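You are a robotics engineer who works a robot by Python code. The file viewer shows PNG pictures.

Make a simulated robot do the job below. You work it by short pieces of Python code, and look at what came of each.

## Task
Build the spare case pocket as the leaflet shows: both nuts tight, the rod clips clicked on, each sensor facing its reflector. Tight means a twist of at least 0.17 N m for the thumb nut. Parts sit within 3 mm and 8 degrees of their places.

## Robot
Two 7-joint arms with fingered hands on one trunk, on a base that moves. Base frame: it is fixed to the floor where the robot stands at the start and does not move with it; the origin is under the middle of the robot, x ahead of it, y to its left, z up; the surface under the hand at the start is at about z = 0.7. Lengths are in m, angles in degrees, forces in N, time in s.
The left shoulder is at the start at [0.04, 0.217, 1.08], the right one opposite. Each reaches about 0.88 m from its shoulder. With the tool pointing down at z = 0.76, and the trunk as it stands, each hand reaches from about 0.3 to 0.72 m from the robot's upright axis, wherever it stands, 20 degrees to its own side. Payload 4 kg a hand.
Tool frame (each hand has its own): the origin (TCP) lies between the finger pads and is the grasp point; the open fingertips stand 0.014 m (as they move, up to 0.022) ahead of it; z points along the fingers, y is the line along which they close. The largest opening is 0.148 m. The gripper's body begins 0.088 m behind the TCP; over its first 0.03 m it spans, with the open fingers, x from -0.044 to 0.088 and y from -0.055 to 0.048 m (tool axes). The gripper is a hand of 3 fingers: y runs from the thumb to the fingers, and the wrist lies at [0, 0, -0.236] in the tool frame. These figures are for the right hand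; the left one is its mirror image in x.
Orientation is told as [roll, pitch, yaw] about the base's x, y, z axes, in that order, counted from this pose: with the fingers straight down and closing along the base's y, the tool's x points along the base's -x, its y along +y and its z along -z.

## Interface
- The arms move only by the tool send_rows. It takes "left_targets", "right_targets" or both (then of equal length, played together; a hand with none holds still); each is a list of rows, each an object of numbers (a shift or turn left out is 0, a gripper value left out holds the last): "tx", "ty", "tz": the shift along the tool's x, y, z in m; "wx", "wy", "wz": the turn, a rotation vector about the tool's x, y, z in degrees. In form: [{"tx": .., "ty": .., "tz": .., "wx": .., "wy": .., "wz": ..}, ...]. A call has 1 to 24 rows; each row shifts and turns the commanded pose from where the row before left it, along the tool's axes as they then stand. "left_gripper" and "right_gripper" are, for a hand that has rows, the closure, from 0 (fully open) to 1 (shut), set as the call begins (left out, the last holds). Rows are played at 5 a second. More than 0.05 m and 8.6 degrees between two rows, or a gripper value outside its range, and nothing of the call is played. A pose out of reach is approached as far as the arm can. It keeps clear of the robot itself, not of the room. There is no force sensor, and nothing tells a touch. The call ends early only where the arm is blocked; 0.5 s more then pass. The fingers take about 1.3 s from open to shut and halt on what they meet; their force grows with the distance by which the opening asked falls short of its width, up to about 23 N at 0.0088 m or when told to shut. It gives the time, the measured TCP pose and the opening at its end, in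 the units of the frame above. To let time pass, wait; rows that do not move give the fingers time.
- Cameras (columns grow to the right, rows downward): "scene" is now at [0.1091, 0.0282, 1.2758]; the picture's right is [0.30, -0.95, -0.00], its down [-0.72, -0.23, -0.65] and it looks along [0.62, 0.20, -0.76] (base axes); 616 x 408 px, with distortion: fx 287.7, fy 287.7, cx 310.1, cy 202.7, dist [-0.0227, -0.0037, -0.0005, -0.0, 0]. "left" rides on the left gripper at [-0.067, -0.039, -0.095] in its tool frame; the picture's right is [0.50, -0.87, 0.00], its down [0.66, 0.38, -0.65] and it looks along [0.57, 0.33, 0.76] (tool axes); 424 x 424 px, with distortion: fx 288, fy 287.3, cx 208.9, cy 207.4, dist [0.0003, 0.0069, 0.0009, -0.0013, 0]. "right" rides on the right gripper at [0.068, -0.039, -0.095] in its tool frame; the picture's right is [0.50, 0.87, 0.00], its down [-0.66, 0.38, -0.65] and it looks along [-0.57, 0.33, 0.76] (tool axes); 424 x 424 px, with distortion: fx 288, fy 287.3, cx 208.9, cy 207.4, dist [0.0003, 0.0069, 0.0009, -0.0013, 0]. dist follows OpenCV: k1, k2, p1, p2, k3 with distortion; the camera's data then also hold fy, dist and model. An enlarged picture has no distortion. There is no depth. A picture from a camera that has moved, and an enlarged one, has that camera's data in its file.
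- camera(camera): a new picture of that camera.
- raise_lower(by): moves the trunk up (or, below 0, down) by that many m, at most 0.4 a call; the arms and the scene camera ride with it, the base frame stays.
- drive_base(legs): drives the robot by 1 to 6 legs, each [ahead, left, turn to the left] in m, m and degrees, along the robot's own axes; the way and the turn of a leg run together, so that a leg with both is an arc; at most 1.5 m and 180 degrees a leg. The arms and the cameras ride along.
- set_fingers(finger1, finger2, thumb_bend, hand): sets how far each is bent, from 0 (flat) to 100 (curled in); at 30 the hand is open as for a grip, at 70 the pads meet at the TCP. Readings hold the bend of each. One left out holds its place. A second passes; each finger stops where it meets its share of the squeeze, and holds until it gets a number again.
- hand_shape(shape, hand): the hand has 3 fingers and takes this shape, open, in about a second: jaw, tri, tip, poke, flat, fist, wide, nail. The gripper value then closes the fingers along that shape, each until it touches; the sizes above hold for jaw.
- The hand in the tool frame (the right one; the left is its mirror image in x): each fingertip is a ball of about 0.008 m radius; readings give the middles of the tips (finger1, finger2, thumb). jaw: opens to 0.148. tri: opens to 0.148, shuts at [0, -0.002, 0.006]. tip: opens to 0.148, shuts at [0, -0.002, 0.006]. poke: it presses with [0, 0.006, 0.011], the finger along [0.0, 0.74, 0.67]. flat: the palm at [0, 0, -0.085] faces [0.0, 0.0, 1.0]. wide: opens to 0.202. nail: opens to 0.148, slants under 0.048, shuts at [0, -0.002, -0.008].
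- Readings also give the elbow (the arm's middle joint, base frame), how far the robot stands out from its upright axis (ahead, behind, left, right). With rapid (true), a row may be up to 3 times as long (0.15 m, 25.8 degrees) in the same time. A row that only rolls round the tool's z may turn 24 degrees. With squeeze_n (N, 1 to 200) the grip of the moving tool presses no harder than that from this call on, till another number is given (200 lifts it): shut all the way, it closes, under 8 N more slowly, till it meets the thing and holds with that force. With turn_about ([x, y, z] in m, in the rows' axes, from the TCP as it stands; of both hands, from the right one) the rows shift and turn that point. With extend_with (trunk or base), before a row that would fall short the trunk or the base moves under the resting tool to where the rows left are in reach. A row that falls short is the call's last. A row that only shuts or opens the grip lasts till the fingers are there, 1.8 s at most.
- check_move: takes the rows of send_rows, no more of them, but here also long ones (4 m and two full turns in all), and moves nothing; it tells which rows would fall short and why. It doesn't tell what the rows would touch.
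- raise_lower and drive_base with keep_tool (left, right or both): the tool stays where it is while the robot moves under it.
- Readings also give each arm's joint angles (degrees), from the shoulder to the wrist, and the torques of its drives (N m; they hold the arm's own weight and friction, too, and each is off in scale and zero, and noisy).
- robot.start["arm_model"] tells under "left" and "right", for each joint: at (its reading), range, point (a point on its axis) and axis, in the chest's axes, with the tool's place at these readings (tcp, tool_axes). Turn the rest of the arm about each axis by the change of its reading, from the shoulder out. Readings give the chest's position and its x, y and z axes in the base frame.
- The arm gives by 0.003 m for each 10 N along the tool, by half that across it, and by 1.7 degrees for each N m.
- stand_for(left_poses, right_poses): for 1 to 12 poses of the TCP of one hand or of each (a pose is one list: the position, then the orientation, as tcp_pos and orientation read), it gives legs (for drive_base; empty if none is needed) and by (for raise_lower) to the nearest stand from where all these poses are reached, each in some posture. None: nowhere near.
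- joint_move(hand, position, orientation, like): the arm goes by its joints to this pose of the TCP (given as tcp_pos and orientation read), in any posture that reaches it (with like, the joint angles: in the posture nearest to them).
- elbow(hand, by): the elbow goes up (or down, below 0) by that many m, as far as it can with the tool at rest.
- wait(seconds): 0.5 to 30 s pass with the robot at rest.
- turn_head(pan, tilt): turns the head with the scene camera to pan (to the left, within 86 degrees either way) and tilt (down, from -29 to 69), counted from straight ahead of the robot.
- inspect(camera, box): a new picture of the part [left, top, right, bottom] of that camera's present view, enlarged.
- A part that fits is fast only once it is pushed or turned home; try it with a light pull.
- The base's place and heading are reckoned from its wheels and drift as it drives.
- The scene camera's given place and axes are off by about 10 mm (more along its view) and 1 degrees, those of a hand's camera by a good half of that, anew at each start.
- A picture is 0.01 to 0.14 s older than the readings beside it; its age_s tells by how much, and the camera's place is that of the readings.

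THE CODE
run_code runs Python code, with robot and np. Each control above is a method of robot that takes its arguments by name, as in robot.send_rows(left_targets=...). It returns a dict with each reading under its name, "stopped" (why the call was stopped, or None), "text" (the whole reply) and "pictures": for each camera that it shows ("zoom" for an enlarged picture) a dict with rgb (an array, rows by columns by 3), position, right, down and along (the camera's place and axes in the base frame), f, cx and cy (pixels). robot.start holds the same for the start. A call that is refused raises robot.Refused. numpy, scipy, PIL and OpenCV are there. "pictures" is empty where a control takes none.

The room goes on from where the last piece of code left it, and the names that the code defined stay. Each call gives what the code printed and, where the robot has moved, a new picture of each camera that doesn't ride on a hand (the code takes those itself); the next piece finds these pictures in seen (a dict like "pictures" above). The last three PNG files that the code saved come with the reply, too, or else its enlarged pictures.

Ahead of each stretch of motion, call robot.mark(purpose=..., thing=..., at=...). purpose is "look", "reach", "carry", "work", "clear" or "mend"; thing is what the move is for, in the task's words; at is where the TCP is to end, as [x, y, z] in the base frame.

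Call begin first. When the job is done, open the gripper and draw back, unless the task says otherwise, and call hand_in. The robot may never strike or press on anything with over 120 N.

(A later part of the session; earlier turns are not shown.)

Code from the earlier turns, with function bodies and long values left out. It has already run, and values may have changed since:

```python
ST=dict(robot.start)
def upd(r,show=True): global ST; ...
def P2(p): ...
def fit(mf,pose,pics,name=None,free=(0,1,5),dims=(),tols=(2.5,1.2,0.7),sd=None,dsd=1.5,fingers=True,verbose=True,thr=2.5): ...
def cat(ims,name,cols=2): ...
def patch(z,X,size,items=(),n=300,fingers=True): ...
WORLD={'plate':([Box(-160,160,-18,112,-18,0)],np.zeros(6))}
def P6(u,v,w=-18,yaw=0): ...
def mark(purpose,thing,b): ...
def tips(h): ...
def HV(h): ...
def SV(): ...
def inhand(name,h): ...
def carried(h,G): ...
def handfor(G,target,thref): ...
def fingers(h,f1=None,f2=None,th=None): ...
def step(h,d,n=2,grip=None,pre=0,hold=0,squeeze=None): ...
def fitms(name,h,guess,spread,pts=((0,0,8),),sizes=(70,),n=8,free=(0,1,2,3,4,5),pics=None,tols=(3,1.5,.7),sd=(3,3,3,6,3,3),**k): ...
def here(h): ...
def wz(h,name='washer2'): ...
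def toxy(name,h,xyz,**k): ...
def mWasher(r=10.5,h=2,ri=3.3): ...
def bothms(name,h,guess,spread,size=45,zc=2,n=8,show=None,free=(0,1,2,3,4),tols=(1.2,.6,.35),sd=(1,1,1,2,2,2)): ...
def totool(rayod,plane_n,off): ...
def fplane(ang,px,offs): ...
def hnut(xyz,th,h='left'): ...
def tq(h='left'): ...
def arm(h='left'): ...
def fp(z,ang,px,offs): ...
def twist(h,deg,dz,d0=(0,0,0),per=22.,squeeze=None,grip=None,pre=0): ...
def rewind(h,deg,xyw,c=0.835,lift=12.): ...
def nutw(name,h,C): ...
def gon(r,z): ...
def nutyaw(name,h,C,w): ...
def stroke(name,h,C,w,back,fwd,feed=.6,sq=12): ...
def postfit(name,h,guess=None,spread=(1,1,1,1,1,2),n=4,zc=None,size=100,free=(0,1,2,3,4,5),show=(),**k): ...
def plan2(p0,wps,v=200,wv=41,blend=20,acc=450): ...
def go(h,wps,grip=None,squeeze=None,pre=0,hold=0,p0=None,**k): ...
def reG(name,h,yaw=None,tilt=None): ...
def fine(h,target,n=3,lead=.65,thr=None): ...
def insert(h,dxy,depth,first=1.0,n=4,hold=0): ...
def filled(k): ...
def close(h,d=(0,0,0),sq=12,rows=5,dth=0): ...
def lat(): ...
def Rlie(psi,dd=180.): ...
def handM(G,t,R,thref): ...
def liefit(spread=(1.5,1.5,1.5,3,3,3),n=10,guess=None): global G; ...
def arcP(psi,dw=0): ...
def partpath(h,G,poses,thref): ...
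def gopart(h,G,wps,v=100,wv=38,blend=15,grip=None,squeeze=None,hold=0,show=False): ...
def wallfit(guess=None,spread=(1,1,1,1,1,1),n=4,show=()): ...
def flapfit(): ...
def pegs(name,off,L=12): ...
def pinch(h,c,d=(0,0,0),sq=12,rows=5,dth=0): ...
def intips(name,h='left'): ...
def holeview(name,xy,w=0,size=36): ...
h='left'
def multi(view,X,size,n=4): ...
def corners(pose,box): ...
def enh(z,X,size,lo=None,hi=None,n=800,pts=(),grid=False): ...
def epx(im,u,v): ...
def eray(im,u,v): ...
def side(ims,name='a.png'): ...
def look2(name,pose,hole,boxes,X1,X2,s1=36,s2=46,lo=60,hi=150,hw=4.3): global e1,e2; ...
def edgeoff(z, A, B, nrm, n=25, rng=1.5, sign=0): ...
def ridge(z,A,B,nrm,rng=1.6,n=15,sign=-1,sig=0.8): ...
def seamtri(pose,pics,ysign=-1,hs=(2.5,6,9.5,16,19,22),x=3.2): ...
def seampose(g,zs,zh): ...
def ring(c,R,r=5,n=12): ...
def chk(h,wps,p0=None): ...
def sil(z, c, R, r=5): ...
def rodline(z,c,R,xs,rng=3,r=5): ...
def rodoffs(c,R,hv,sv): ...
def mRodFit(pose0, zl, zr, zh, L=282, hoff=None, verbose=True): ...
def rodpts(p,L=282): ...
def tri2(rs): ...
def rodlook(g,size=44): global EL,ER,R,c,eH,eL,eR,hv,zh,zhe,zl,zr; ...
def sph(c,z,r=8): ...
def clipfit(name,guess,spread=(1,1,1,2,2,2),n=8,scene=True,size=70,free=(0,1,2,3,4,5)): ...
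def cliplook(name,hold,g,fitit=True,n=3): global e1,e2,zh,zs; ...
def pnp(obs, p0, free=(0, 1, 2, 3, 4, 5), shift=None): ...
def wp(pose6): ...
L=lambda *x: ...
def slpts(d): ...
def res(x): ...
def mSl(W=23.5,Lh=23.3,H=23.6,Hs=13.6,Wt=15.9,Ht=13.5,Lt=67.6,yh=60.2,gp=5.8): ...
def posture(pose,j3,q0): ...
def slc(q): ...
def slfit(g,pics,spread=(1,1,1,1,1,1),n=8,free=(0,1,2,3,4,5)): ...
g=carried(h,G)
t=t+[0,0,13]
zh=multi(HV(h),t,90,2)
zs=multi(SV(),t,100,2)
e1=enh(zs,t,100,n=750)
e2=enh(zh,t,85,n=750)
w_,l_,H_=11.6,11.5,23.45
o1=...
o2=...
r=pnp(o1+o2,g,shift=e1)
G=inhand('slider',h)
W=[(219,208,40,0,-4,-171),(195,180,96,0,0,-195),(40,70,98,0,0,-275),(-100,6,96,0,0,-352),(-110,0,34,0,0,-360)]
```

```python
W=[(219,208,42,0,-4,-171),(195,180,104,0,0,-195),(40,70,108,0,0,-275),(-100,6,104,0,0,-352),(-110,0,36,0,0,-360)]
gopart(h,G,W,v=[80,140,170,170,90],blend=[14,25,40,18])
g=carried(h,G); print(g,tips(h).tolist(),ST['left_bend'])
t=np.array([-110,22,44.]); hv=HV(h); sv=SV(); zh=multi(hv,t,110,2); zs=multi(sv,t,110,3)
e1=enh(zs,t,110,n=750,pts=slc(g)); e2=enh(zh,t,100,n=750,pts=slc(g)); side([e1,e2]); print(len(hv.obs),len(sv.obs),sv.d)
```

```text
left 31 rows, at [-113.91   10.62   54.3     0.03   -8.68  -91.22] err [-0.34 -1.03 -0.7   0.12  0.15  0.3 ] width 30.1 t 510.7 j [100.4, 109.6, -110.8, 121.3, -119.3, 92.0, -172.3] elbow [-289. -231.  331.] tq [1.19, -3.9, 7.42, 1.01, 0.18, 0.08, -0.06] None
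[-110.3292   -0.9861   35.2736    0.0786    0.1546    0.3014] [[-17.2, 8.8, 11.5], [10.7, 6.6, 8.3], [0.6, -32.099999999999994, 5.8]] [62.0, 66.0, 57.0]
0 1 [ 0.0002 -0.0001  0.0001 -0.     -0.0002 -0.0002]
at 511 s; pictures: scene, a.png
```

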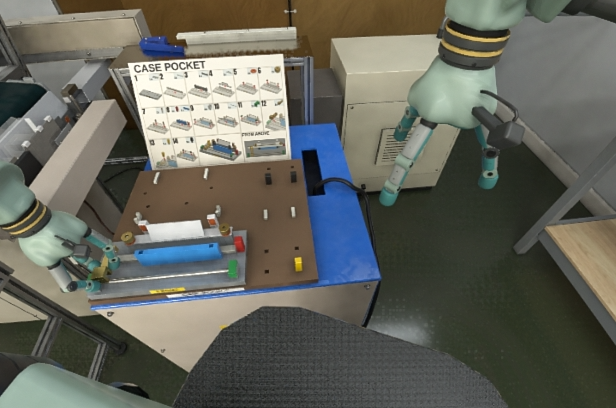

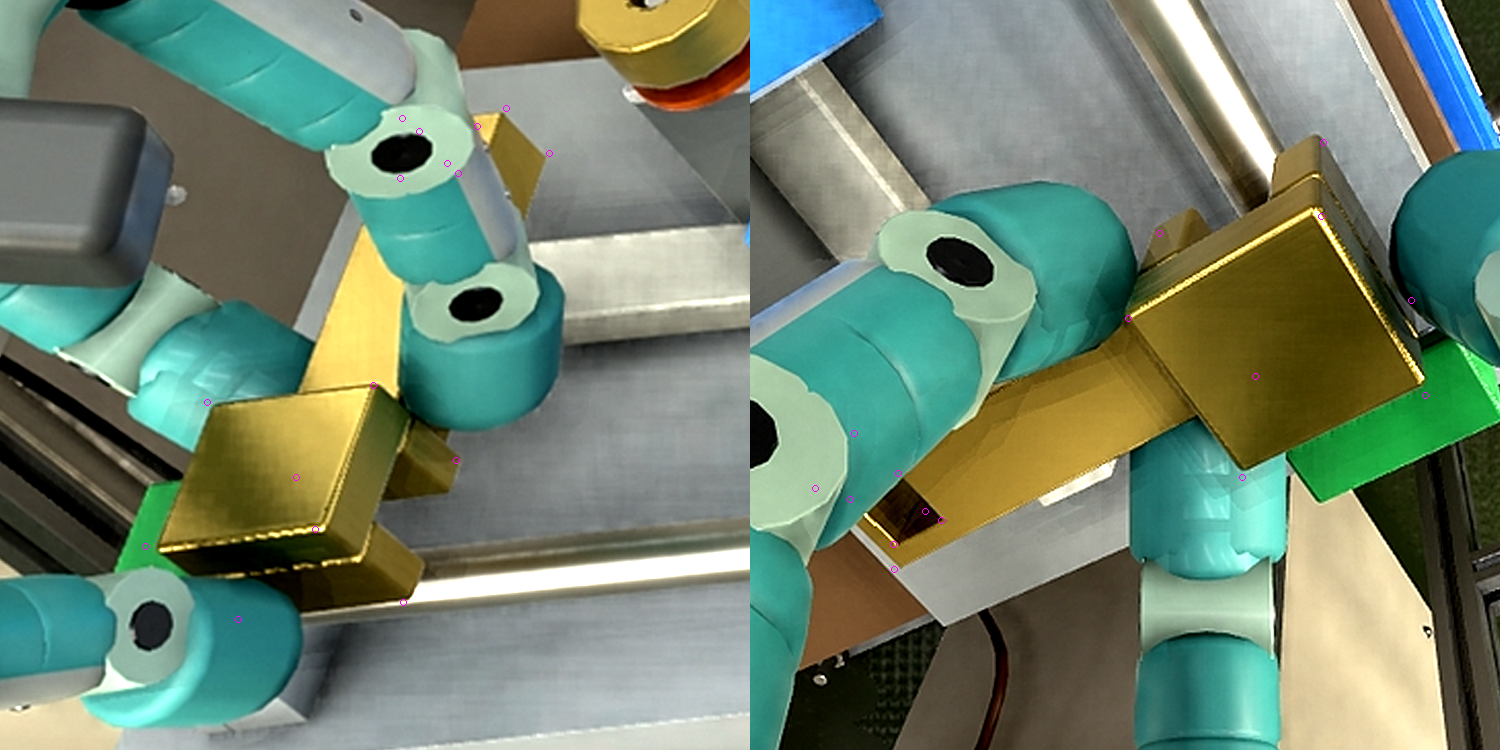

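```python
o1=[(e1,(213,405),(-w_,l_,H_)),(e1,(377,387),(w_,l_,H_)),(e1,(160,549),(-w_,-l_,H_)),(e1,(326,532),(w_,-l_,H_)),(e1,(412,600),(w_,-l_,.1)),(e1,(426,566),(w_,-5.9,.1)),(e1,(450,492),(w_,5.9,.1)),(e1,(461,460),(w_,l_,.1)),(e1,(502,113),(7.85,67.4,13.4)),(e1,(547,155),(7.85,67.4,.1))]
o2=[(e2,(379,319),(w_,l_,H_)),(e2,(566,208),(w_,-l_,H_)),(e2,(674,381),(-w_,-l_,H_)),(e2,(494,470),(-w_,l_,H_)),(e2,(569,134),(w_,-l_,.1)),(e2,(528,153),(w_,-5.9,.1)),(e2,(443,208),(w_,5.9,.1)),(e2,(149,568),(-7.85,67.4,13.4)),(e2,(194,519),(-4.5,55.7,13.4))]
ra=pnp(o1,g); rb=pnp(o2,g); r=pnp(o1+o2,g)
for z in (zs,zh):
    c=np.array([-80,0,18.7]); s,d=sil(z,c,np.eye(3))
    print(z['cam'],'rod',s.round(2),edgeoff(z,c+s*5-[6,0,0],c+s*5+[6,0,0],s,rng=2),edgeoff(z,c-s*5-[6,0,0],c-s*5+[6,0,0],s,rng=2),'plate front',edgeoff(z,(-105,-18,0),(-80,-18,0),(0,1,0),rng=2),'strip front bottom',edgeoff(z,(-85,52,0),(-65,52,0),(0,1,0),rng=2),'plate left',edgeoff(z,(-160,45,0),(-160,68,0),(1,0,0),rng=3))
r2=slfit(r,[zs,zh],spread=(.5,.5,.5,.7,.7,.5),n=8); intips('slider')
side([enh(zs,t,110,n=750,pts=slc(r)),enh(zh,t,100,n=750,pts=slc(r))])
```

```text
pnp [-112.14    1.36   31.      0.64   -0.14    1.2 ] res [0.46 0.24 0.21 0.38 0.11 0.25 0.27 0.12 0.3  0.19] 
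pnp [-108.82   -1.44   35.66    0.08   -1.25    1.45] res [0.4  0.16 0.35 0.11 0.26 0.45 0.34 0.03 0.18] 
pnp [-109.12   -1.21   35.05    0.23   -0.6     1.47] res [0.36 0.02 0.49 0.54 0.1  0.15 0.33 0.19 0.44 0.13 0.62 0.06 0.2  0.22 0.25 0.56 0.27 0.05 0.22] 
scene rod [-0.    0.87  0.49] (-0.25, 1.87, 81) (2.0, 14.49, 81) plate front (-0.1, 2.48, 81) strip front bottom (0.55, 2.62, 81) plate left (0.25, 1.4, 121)
left rod [-0.    0.97  0.22] (0.1, 3.14, 81) (1.65, 13.43, 81) plate front (-1.5, 12.39, 81) strip front bottom (0.7, 7.19, 81) plate left (0.2, 1.36, 121)
scores [962, 957, 953, 949, 939, 930, 922, 922]
slider pose [-108.88   -1.1    34.77    0.34   -2.05    1.34]  sd [0.07 0.05 0.09 0.09 0.18 0.07] n 300 med 0.16
tips in part frame [[14.7, 19.9, 10.2], [-13.4, 18.9, 10.1], [-5.4, -20.1, 13.9]]
at 511 s; pictures: a.png
```

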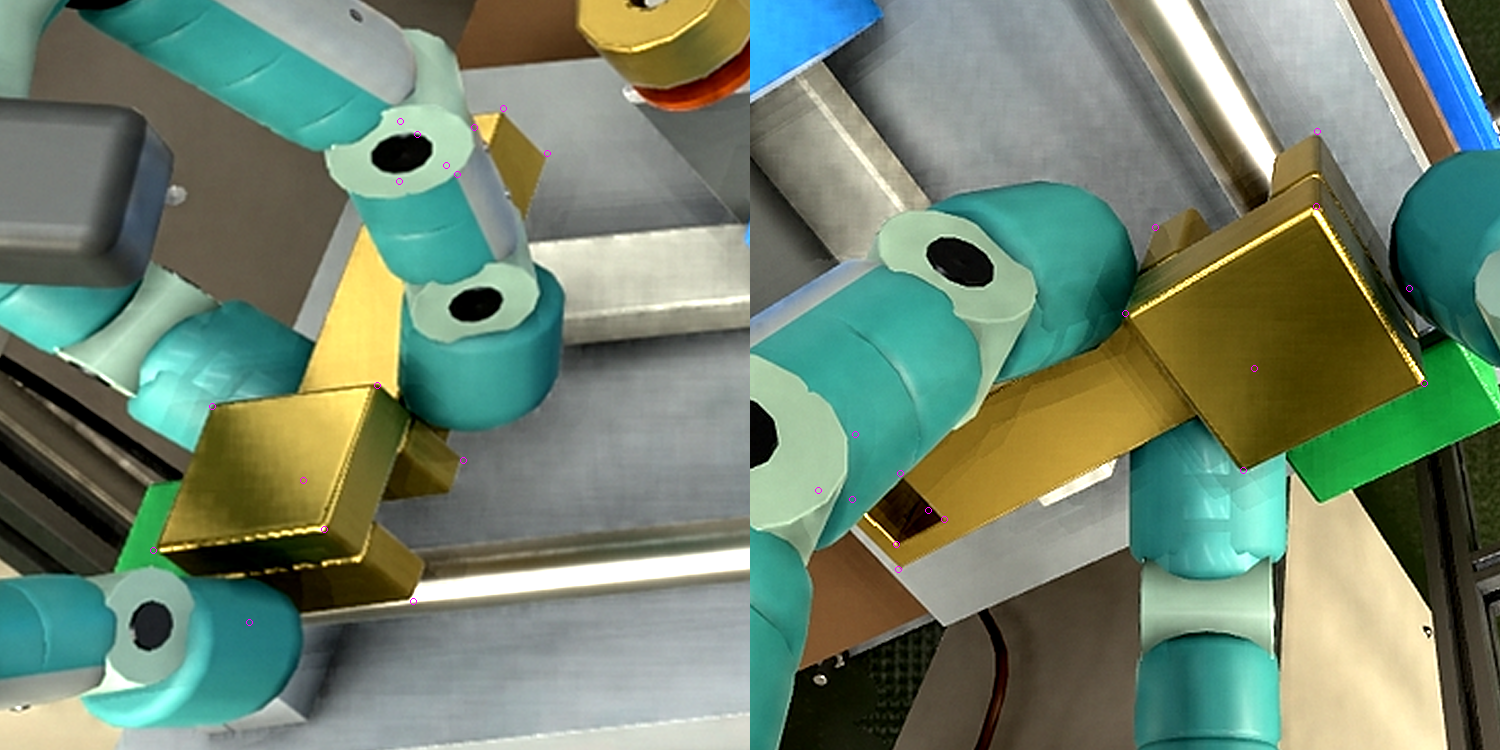

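```python
WORLD['slider']=(WORLD['slider'][0],np.array([-109.0,-1.15,35.0,0.3,-1.1,1.4])); G=inhand('slider',h)
gopart(h,G,[(-109.7,0.05,27,0,0,0),(-109.7,0.05,13,0,0,0)],v=25,wv=6,blend=2)
g=carried(h,G); print(g,tips(h).tolist(),ST['left_bend'])
t=np.array([-110,22,24.]); hv=HV(h); sv=SV(); zh=multi(hv,t,110,2); zs=multi(sv,t,110,3)
r=slfit(g,[zs,zh],spread=(.5,.5,.5,.7,.7,.5),n=8); intips('slider')
e1=enh(zs,t,110,n=750,pts=slc(r)); e2=enh(zh,t,100,n=750,pts=slc(r)); side([e1,e2])
```

```text
left 5 rows, at [-113.76   12.41   33.2    -0.38   -7.67  -92.73] err [ 0.19  0.39  0.87  0.07 -0.1  -0.13] width 30.1 t 512.2 j [99.4, 107.9, -114.6, 120.3, -119.7, 87.3, -171.1] elbow [-289. -220.  334.] tq [1.91, -2.95, 7.34, 1.14, 0.14, -0.01, -0.01] None
[-109.5048    0.4557   13.8635    0.0887   -0.1032   -0.1258] [[-17.2, 8.8, 11.5], [10.7, 6.6, 8.3], [0.6, -32.099999999999994, 5.8]] [62.0, 66.0, 57.0]
scores [961, 955, 952, 948, 946, 943, 933, 930]
slider pose [-109.4     0.7    13.92   -0.61   -0.6     0.16]  sd [0.08 0.07 0.11 0.09 0.17 0.07] n 303 med 0.12
tips in part frame [[14.8, 19.5, 10.2], [-13.4, 18.7, 10.0], [-5.6, -20.5, 13.3]]
at 512 s; pictures: scene, a.png
```

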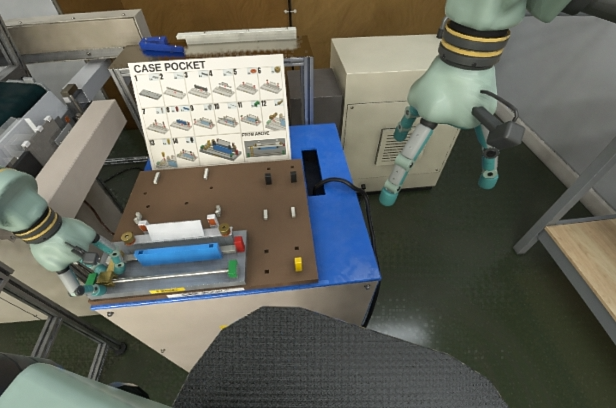

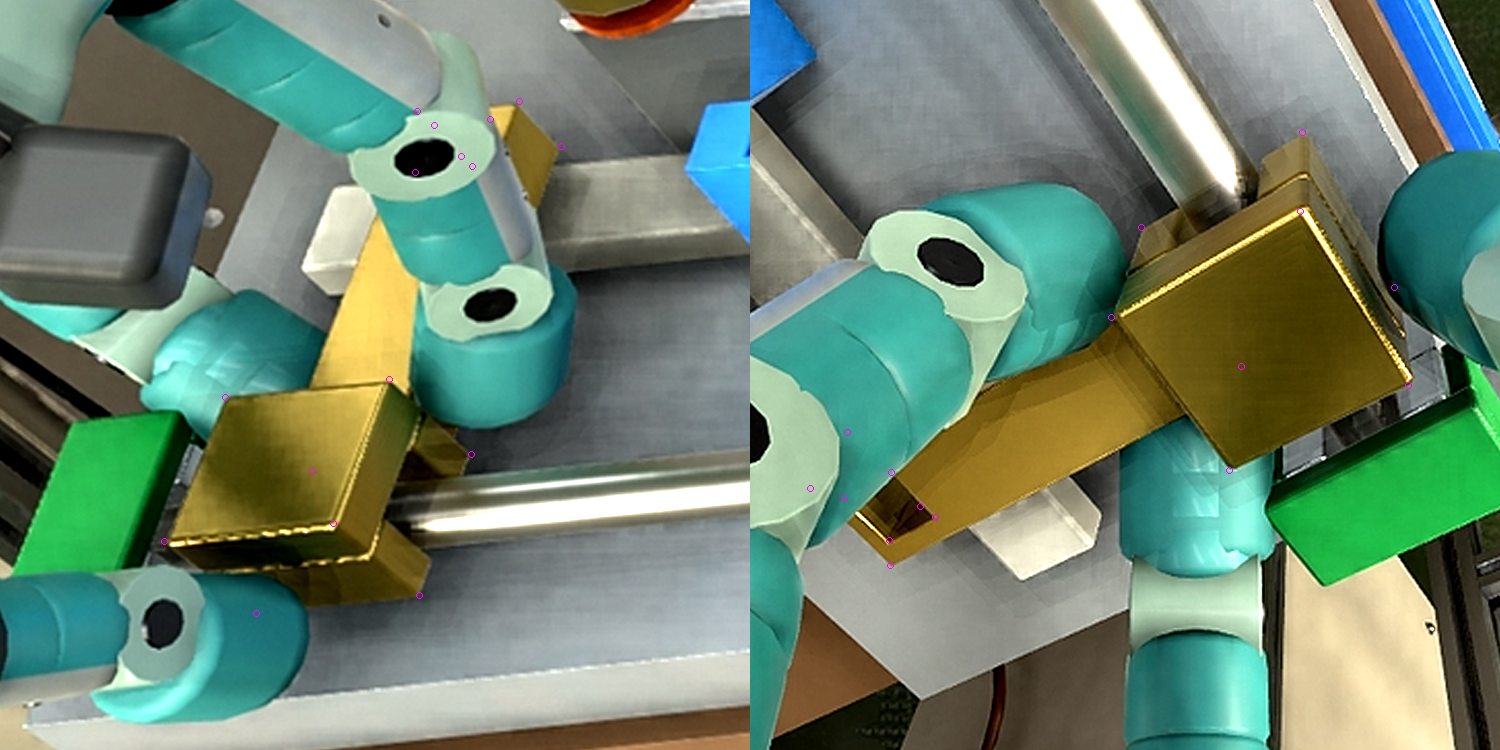

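```python
print(here(h), ST['time'])
G=inhand('slider',h)
step(h,(-0.2,-0.5,-4.6),n=3)
g=carried(h,G); print(g,tips(h).tolist(),ST['left_bend'])
t=np.array([-110,22,20.]); hv=HV(h); sv=SV(); zh=multi(hv,t,110,2); zs=multi(sv,t,110,3)
r=slfit(g,[zs,zh],spread=(.5,.5,.8,1.2,.7,.5),n=10); intips('slider')
tt,RR=P2(r); print('tail end bottom',(tt+RR@np.array([0,60,0])).round(2))
e1=enh(zs,t,110,n=750,pts=slc(r)); e2=enh(zh,t,100,n=750,pts=slc(r)); side([e1,e2])
```

```text
[-113.7639   12.4129   33.2024   -0.379    -7.6706  -92.7342] 512.2
left step [-0.2 -0.5 -4.6  0.   0.   0. ] at [-114.61   12.03   28.02   -0.36   -7.66  -92.67] moved [-0.85 -0.38 -5.19  0.02  0.01  0.06] width 30.2 t 513.2
[-110.2377    0.3267    8.7334   -0.6025   -0.5966    0.2206] [[-17.2, 8.8, 11.5], [10.7, 6.6, 8.3], [0.6, -32.099999999999994, 5.8]] [62.0, 66.0, 57.0]
scores [864, 864, 863, 862, 861, 857, 853, 852, 846, 841]
slider pose [-110.51    0.66    8.04   -0.07   -0.58   -0.18]  sd [0.08 0.07 0.12 0.1  0.19 0.07] n 289 med 0.18
tips in part frame [[14.9, 19.3, 10.7], [-13.2, 18.3, 10.5], [-5.2, -20.7, 14.2]]
tail end bottom [-110.31   60.66    7.97]
at 513 s; pictures: scene, a.png
```

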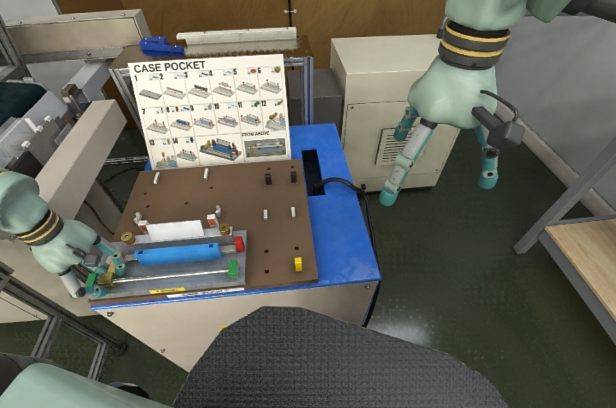

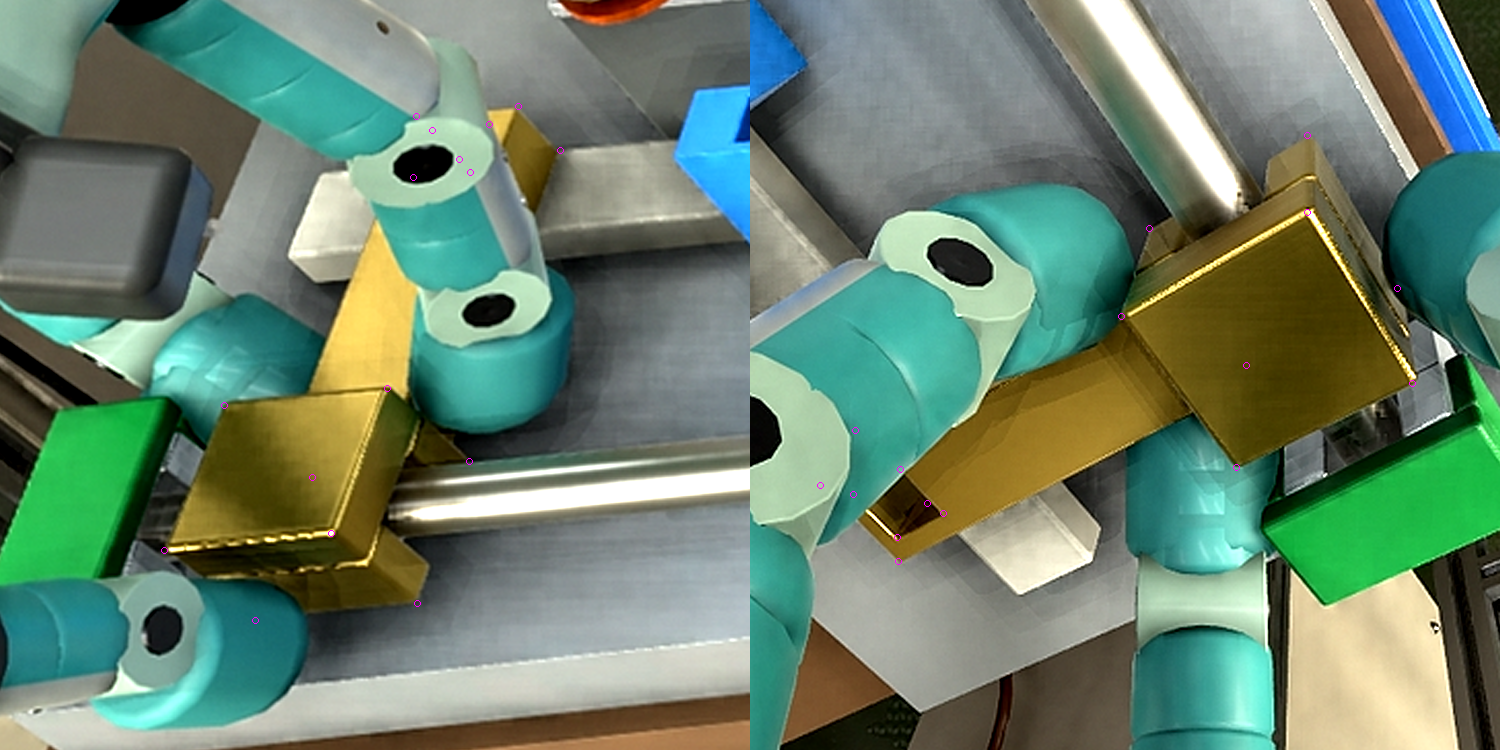

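```python
mark('clear','slider',(-113,16,90))
fingers(h,57.5,61.5,52)
upd(robot.wait(seconds=0.5)); print(tips(h).tolist(),ST['left_bend'])
hv=HV(h); sv=SV(); zh=multi(hv,t,110,2); zs=multi(sv,t,110,3)
r=slfit(r,[zs,zh],spread=(1.2,.5,.8,1,.7,1),n=12); intips('slider')
tt,RR=P2(r); print('hole',(tt+RR@np.array([0,60.2,13.5])).round(2))
e1=enh(zs,t,110,n=750,pts=slc(r)); e2=enh(zh,t,100,n=750,pts=slc(r)); side([e1,e2])
```

```text
left fingers at [-114.17   11.89   28.95   -0.26   -7.68  -92.7 ] tips [[-28.7, 16.4, 8.2], [21.0, 12.4, 6.2], [-0.1, -40.9, 6.3]] [55.0, 61.0, 52.0] t 514.5
[[-28.5, 16.1, 5.8], [21.0, 12.4, 6.2], [-0.1, -40.9, 6.3]] [57.0, 61.0, 52.0]
scores [1277, 1254, 1246, 1235, 1168, 1152, 1152, 1149, 1149, 1140, 1134, 1113]
slider pose [-109.07    0.36    9.7    -0.98   -0.64    0.61]  sd [0.06 0.05 0.09 0.07 0.14 0.05] n 430 med 0.12
tips in part frame [[25.1, 25.7, 17.5], [-24.1, 24.9, 11.0], [-6.3, -29.5, 12.5]]
hole [-109.86   60.78   22.16]
at 515 s; pictures: scene, a.png
```

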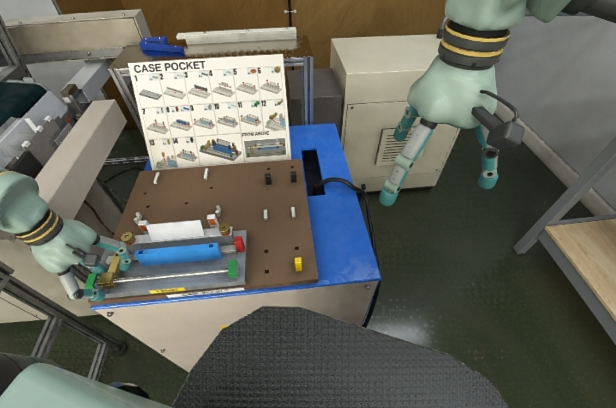

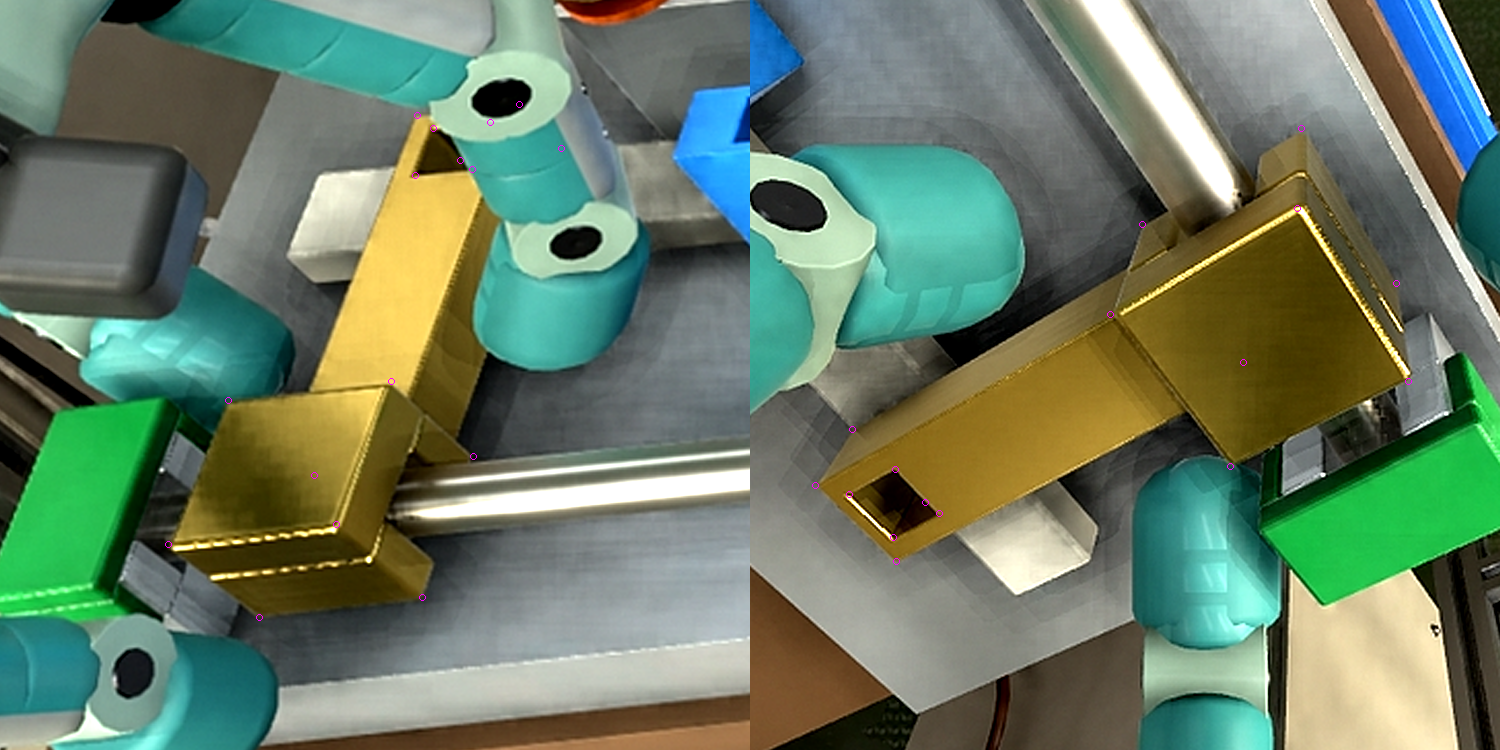

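```python
p=here(h)
mark('reach','yellow post',(274.2,5.8,16))
go(h,[(p[0]+0.5,p[1]+1.5,58,-0.2,-6,-90.5),(-98,10,102,0,-2,-76),(150,8,104,0,0,35),(274.2,5.8,72,0,0,90)],v=[90,140,220,200],wv=42,blend=[8,25,40])
upd(robot.hand_shape(shape='jaw',hand=h))
sv=SV(); print(len(sv.obs),sv.d)
q=postfit('yellow',h,spread=(.7,.7,0,0,0,2),free=(0,1,5),size=70)
t=np.array([-110,30,20.]); zs=multi(sv,t,120,3)
r=fit(WORLD['slider'][0],P6(-109.5,0.3,9,0.4),[zs],name='slider',free=(0,1,5),fingers=False); r=r[0] if isinstance(r,tuple) else r
side([enh(zs,t,130,n=800,pts=slc(r))],'b.png')
```

```text
left 24 rows, at [275.29   6.14  71.21  -0.12   0.35  90.15] err [ 1.09  0.34 -0.79 -0.12  0.35  0.15] width 49.0 t 520.2 j [83.1, 39.2, -91.2, 124.4, -131.9, 107.6, 75.6] elbow [  2.  66. 323.] tq [14.96, -0.27, 6.56, 1.13, -0.11, 0.15, -0.03] None
1 [ 0.0002 -0.0001  0.0001 -0.     -0.0002 -0.0002]
scores [525, 525, 525, 525]
yellow pose [274.65   8.37 -18.     0.     0.     1.87]  sd [0.03 0.03 0.34] n 179 med 0.19
slider pose [-109.3     0.31    9.      0.      0.      0.61]  sd [0.04 0.03 0.07] n 236 med 0.18
at 521 s; pictures: scene, a.png, b.png
```

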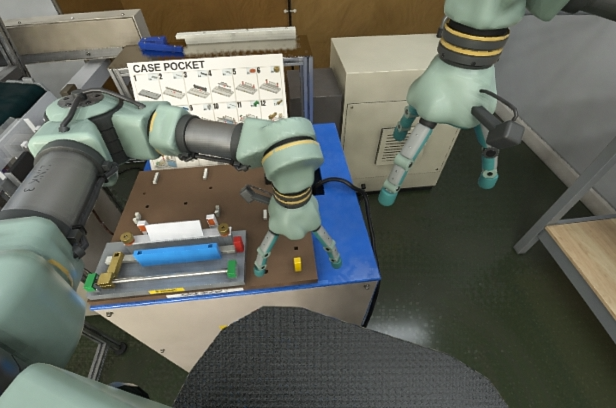

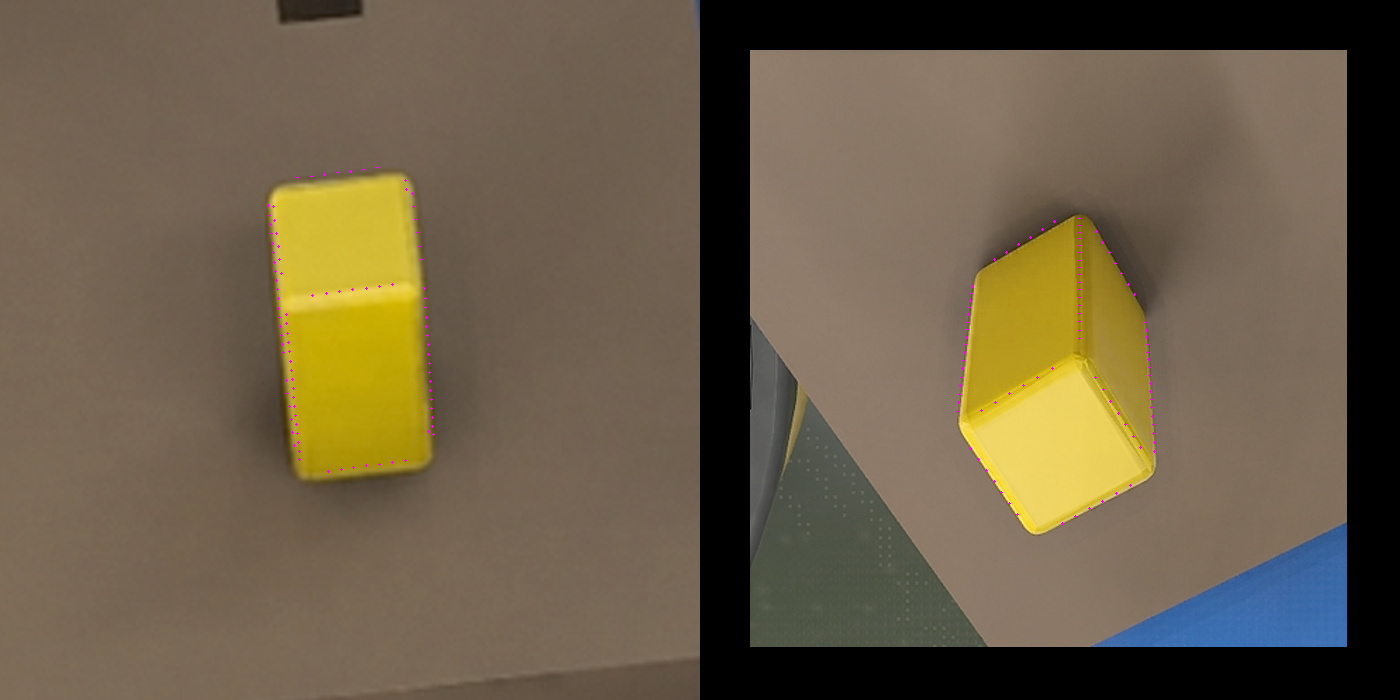

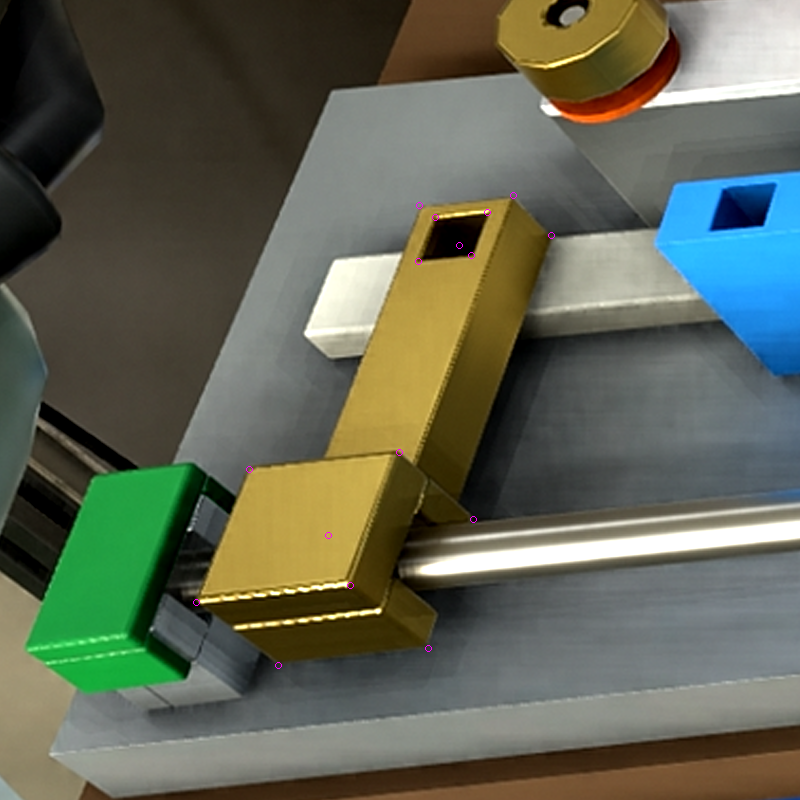

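```python
WORLD['slider']=(WORLD['slider'][0],np.array([-109.3,0.3,9.2,-0.7,0,0.6]))
go(h,[(274.7,6.7,15.8,0,0,90)],grip=0.76,pre=2,v=70,squeeze=12)
print(tips(h).tolist())
def handfit(name,g,size=70,free=(0,1,5),spread=(1,1,0,0,0,2),n=8,zc=None,show=True):
    g=np.array(g,float); t,R=P2(g); X=t+R@np.array([0,0,18 if zc is None else zc]); z=multi(HV(h),X,size,2)
    fitms(name,h,g,spread,n=n,pics=[z],free=free); q=WORLD[name][1]
    if show: cat([patch(z,X,size*.8,[WORLD[name]],n=700)],'a.png',cols=1)
    return q,z
try:
    q,zh=handfit('yellow',(274.6,8.2,-18,0,0,0.5))
except Exception as ex:
    print('ex',ex); q=WORLD['yellow'][1]
intips('yellow')
```

```text
left 7 rows, at [275.55   7.33  16.05  -0.33  -0.19  90.03] err [ 0.85  0.63  0.25 -0.33 -0.19  0.03] width 35.9 t 525.3 j [76.5, 39.1, -93.8, 121.6, -137.3, 102.3, 76.2] elbow [  4.  57. 283.] tq [14.36, 1.13, 6.52, 0.92, -0.11, 0.01, -0.09] None
[[-22.0, 13.4, 4.5], [21.6, 13.100000000000001, 5.8], [-0.1, -24.400000000000002, 6.3]]
scores [423, 422, 422, 422, 422, 422, 422, 389]
yellow pose [275.3    7.8  -18.     0.     0.     1.83]  sd [0.04 0.03 0.33] n 90 med 0.05
ex not enough values to unpack (expected 3, got 2)
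tips in part frame [[-22.2, -13.2, 29.6], [21.4, -14.3, 28.4], [0.9, 23.9, 27.6]]
at 525 s; pictures: scene, 6413_zoom.png, 6415_zoom.png, 6416_zoom.png
```

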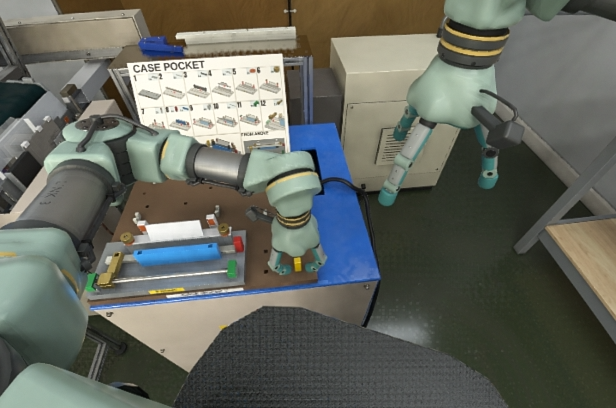

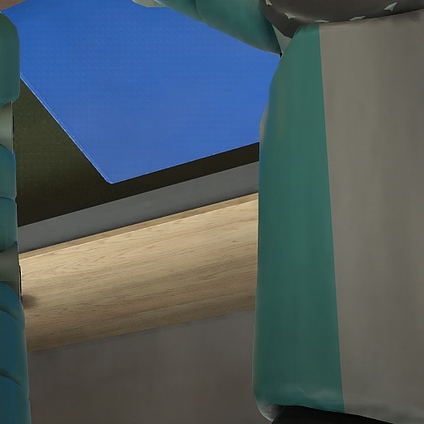

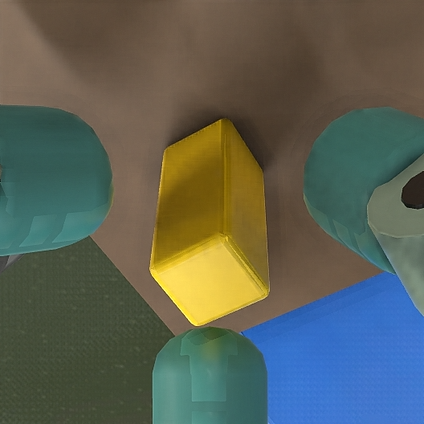

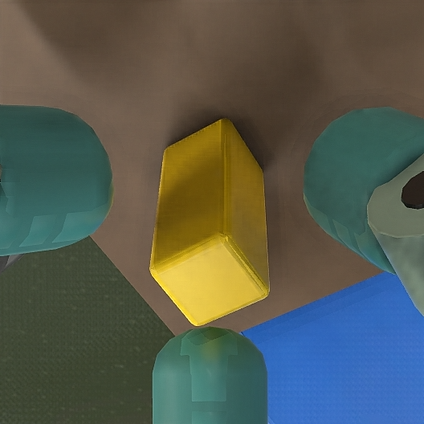

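```python
import inspect as _i
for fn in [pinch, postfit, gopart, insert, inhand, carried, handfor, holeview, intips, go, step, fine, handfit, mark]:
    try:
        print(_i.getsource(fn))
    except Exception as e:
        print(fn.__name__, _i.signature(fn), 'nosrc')
print(here(h))
print(WORLD['yellow'][1], WORLD['slider'][1], WORLD['sens1'][1], WORLD['sens2'][1])
z=HV(h)
from PIL import Image
print(type(z), [a for a in dir(z) if not a.startswith('_')])
```

```text
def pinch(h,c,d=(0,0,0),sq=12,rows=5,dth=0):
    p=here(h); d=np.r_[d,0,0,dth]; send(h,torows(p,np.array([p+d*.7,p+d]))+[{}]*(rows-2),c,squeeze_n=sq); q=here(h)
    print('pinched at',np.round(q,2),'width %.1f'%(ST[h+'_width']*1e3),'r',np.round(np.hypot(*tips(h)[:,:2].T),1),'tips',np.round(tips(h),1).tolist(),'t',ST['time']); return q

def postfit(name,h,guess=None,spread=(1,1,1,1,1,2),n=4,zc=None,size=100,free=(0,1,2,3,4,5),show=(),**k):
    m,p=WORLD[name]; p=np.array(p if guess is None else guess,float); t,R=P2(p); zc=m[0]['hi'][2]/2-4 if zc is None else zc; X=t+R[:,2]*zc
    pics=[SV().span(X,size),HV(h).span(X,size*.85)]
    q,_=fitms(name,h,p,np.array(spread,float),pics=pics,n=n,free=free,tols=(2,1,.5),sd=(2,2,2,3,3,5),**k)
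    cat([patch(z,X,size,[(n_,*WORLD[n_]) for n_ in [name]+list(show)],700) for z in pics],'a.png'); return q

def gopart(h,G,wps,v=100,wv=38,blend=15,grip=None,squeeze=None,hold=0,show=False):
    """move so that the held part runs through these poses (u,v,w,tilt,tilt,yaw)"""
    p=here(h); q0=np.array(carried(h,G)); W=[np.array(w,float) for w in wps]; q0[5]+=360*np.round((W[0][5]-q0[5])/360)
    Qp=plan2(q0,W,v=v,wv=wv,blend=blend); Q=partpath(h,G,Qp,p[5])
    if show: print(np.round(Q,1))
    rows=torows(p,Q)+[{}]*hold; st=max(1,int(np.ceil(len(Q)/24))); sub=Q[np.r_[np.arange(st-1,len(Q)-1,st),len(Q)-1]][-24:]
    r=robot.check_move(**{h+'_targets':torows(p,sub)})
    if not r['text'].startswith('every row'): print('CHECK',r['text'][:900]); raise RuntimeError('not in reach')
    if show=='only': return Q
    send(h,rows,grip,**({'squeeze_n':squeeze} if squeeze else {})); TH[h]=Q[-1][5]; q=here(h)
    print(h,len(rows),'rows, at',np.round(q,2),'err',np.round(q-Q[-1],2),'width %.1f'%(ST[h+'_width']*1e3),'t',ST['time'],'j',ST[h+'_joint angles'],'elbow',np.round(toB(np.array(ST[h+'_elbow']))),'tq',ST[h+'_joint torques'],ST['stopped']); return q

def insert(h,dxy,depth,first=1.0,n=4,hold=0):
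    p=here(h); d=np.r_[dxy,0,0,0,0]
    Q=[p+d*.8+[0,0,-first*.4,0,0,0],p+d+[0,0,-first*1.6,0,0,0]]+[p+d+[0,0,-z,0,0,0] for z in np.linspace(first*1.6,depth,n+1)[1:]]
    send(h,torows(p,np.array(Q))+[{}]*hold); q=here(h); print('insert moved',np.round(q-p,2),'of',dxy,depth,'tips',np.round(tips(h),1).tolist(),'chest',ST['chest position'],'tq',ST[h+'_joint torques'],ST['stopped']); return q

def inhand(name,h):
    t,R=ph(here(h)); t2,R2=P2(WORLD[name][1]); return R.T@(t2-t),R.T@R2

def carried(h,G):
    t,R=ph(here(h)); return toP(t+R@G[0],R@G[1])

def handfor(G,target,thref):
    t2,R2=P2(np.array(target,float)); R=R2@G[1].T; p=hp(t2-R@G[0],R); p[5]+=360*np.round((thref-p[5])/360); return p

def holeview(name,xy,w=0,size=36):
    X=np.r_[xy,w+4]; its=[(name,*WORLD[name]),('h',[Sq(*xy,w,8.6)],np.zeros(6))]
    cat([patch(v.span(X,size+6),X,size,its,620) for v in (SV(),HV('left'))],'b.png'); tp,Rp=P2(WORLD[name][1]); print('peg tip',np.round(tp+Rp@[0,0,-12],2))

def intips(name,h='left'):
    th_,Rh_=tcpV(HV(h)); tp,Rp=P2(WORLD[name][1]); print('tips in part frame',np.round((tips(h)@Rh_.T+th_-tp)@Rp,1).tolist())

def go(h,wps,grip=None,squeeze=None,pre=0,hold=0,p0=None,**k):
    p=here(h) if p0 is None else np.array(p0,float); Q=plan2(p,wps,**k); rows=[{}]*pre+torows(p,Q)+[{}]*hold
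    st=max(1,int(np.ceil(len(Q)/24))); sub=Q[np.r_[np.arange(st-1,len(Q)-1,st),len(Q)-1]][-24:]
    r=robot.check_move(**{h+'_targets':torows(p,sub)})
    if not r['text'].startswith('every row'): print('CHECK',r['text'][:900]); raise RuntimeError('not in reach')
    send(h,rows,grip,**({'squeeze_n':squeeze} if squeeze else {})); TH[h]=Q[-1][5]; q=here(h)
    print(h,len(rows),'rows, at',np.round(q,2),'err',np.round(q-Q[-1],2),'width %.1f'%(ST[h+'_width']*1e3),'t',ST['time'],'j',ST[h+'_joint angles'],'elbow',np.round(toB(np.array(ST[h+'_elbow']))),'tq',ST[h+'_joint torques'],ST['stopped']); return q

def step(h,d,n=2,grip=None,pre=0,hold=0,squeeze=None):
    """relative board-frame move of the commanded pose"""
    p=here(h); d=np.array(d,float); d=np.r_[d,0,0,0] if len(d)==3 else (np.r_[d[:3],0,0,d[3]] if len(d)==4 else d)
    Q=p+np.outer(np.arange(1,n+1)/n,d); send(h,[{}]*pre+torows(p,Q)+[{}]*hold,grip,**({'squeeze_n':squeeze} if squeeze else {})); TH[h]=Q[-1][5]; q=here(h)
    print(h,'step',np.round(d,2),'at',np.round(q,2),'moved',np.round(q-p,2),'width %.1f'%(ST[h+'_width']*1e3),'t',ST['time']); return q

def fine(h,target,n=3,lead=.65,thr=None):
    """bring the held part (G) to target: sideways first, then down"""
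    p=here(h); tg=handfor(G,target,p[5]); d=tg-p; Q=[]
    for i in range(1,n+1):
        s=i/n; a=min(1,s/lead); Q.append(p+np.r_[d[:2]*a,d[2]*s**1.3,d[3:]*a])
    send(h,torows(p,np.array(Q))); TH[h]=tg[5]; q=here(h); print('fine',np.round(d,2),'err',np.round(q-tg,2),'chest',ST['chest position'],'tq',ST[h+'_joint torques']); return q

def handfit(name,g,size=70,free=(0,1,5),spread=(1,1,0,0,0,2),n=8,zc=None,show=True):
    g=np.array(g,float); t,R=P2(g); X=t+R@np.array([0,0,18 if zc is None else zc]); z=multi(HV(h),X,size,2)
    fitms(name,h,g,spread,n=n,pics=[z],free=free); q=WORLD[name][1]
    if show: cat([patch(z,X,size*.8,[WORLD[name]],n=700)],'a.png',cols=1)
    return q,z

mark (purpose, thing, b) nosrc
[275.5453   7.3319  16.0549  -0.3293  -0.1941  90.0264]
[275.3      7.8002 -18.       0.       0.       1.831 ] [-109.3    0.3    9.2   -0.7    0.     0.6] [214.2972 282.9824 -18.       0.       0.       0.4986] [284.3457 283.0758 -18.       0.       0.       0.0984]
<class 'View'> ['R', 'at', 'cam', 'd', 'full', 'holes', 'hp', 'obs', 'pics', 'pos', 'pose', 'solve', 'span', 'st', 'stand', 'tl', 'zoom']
at 525 s; pictures: none, as the robot has not moved
```

```python
print(WORLD['yellow'][0])
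q=postfit('yellow',h,free=(0,1,5),spread=(1,1,0,0,0,2))
print(q); intips('yellow'); print(tips(h))
```

```text
[{'k': 'b', 'r': np.float64(1.2386999916099408), 'lo': array([-7.0052, -6.8868,  0.    ]), 'hi': array([ 7.0052,  6.8868, 35.9692]), 'R': array([[1., 0., 0.],
       [0., 1., 0.],
       [0., 0., 1.]]), 't': array([0., 0., 0.])}]
scores [511, 482, 479, 477]
yellow pose [275.12   8.05 -18.     0.     0.    -3.79]  sd [0.04 0.04 0.29] n 174 med 0.16
[275.117    8.0451 -18.       0.       0.      -3.7938]
tips in part frame [[-20.6, -15.5, 29.6], [22.9, -12.3, 28.4], [-1.2, 23.6, 27.6]]
[[-22.   13.4   4.5]
 [ 21.6  13.1   5.8]
 [ -0.1 -24.4   6.3]]
at 525 s; pictures: a.png
```

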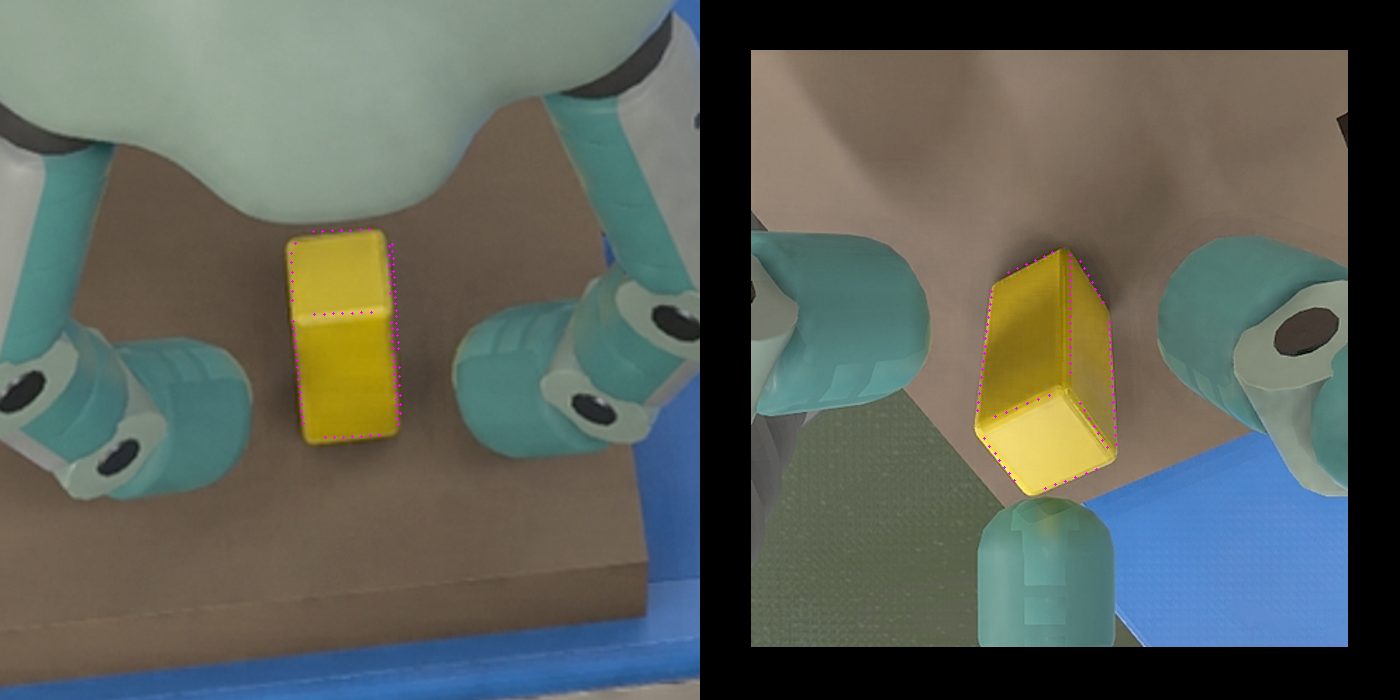

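```python
q,z=handfit('yellow',[275.3,7.8,-18,0,0,1],show=False)
zs=SV().span([275,8,0],90)
g=WORLD['yellow'][1].copy()
qs,_=fitms('yellow',h,g,np.array([1,1,0,0,0,2.]),pics=[zs],n=6,free=(0,1,5))
print('hand',q,'scene',qs)
WORLD['yellow']=(WORLD['yellow'][0],np.array(q))
cat([patch(z,np.array([275,8,0.]),60,[('yellow',*WORLD['yellow'])],700),patch(zs,np.array([275,8,0.]),70,[('yellow',WORLD['yellow'][0],np.array(qs))],700)],'a.png')
```

```text
scores [426, 426, 426, 424, 424, 424, 423, 423]
yellow pose [275.3    7.81 -18.     0.     0.     1.81]  sd [0.04 0.03 0.33] n 90 med 0.05
scores [268, 268, 268, 267, 255, 234]
yellow pose [274.58   7.49 -18.     0.     0.    -0.56]  sd [0.05 0.07 0.53] n 91 med 0.15
hand [275.3004   7.8138 -18.       0.       0.       1.8143] scene [274.5771   7.4946 -18.       0.       0.      -0.5643]
at 525 s; pictures: a.png
```

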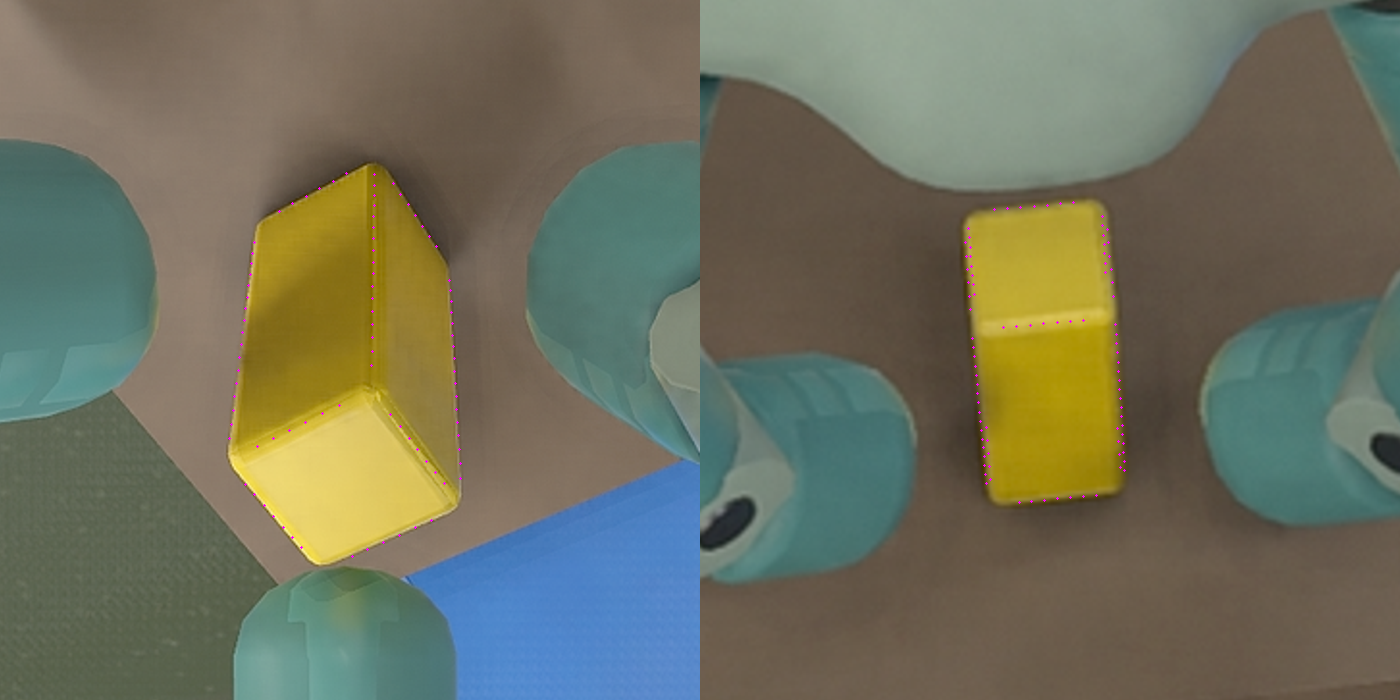

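```python
pinch(h,0.926,d=(-0.2,-0.8,0),sq=12,rows=8,dth=1)
q,z=handfit('yellow',[275.3,7.8,-18,0,0,1],show=False,free=(0,1,3,4,5),spread=(1,1,0,1,1,2))
intips('yellow')
zs=SV().span([275,8,0],90)
cat([patch(z,np.array([275,8,0.]),60,[('yellow',*WORLD['yellow'])],700),patch(zs,np.array([275,8,0.]),70,[('yellow',*WORLD['yellow'])],700)],'a.png')
```

```text
pinched at [274.01   6.    14.76   0.06  -0.33  90.97] width 14.8 r [14.7 13.5 12.3] tips [[-13.2, 6.4, 5.3], [11.6, 7.0, 4.5], [0.1, -12.3, 5.2]] t 527.5
scores [193, 192, 188, 188, 187, 161, 144, 137]
yellow pose [274.49   6.61 -18.     2.46  -0.59  -3.45]  sd [0.1  0.1  0.19 0.23 0.53] n 49 med 0.14
tips in part frame [[-12.9, -6.8, 27.8], [11.9, -5.5, 28.5], [-1.0, 12.8, 27.0]]
at 528 s; pictures: scene, a.png
```

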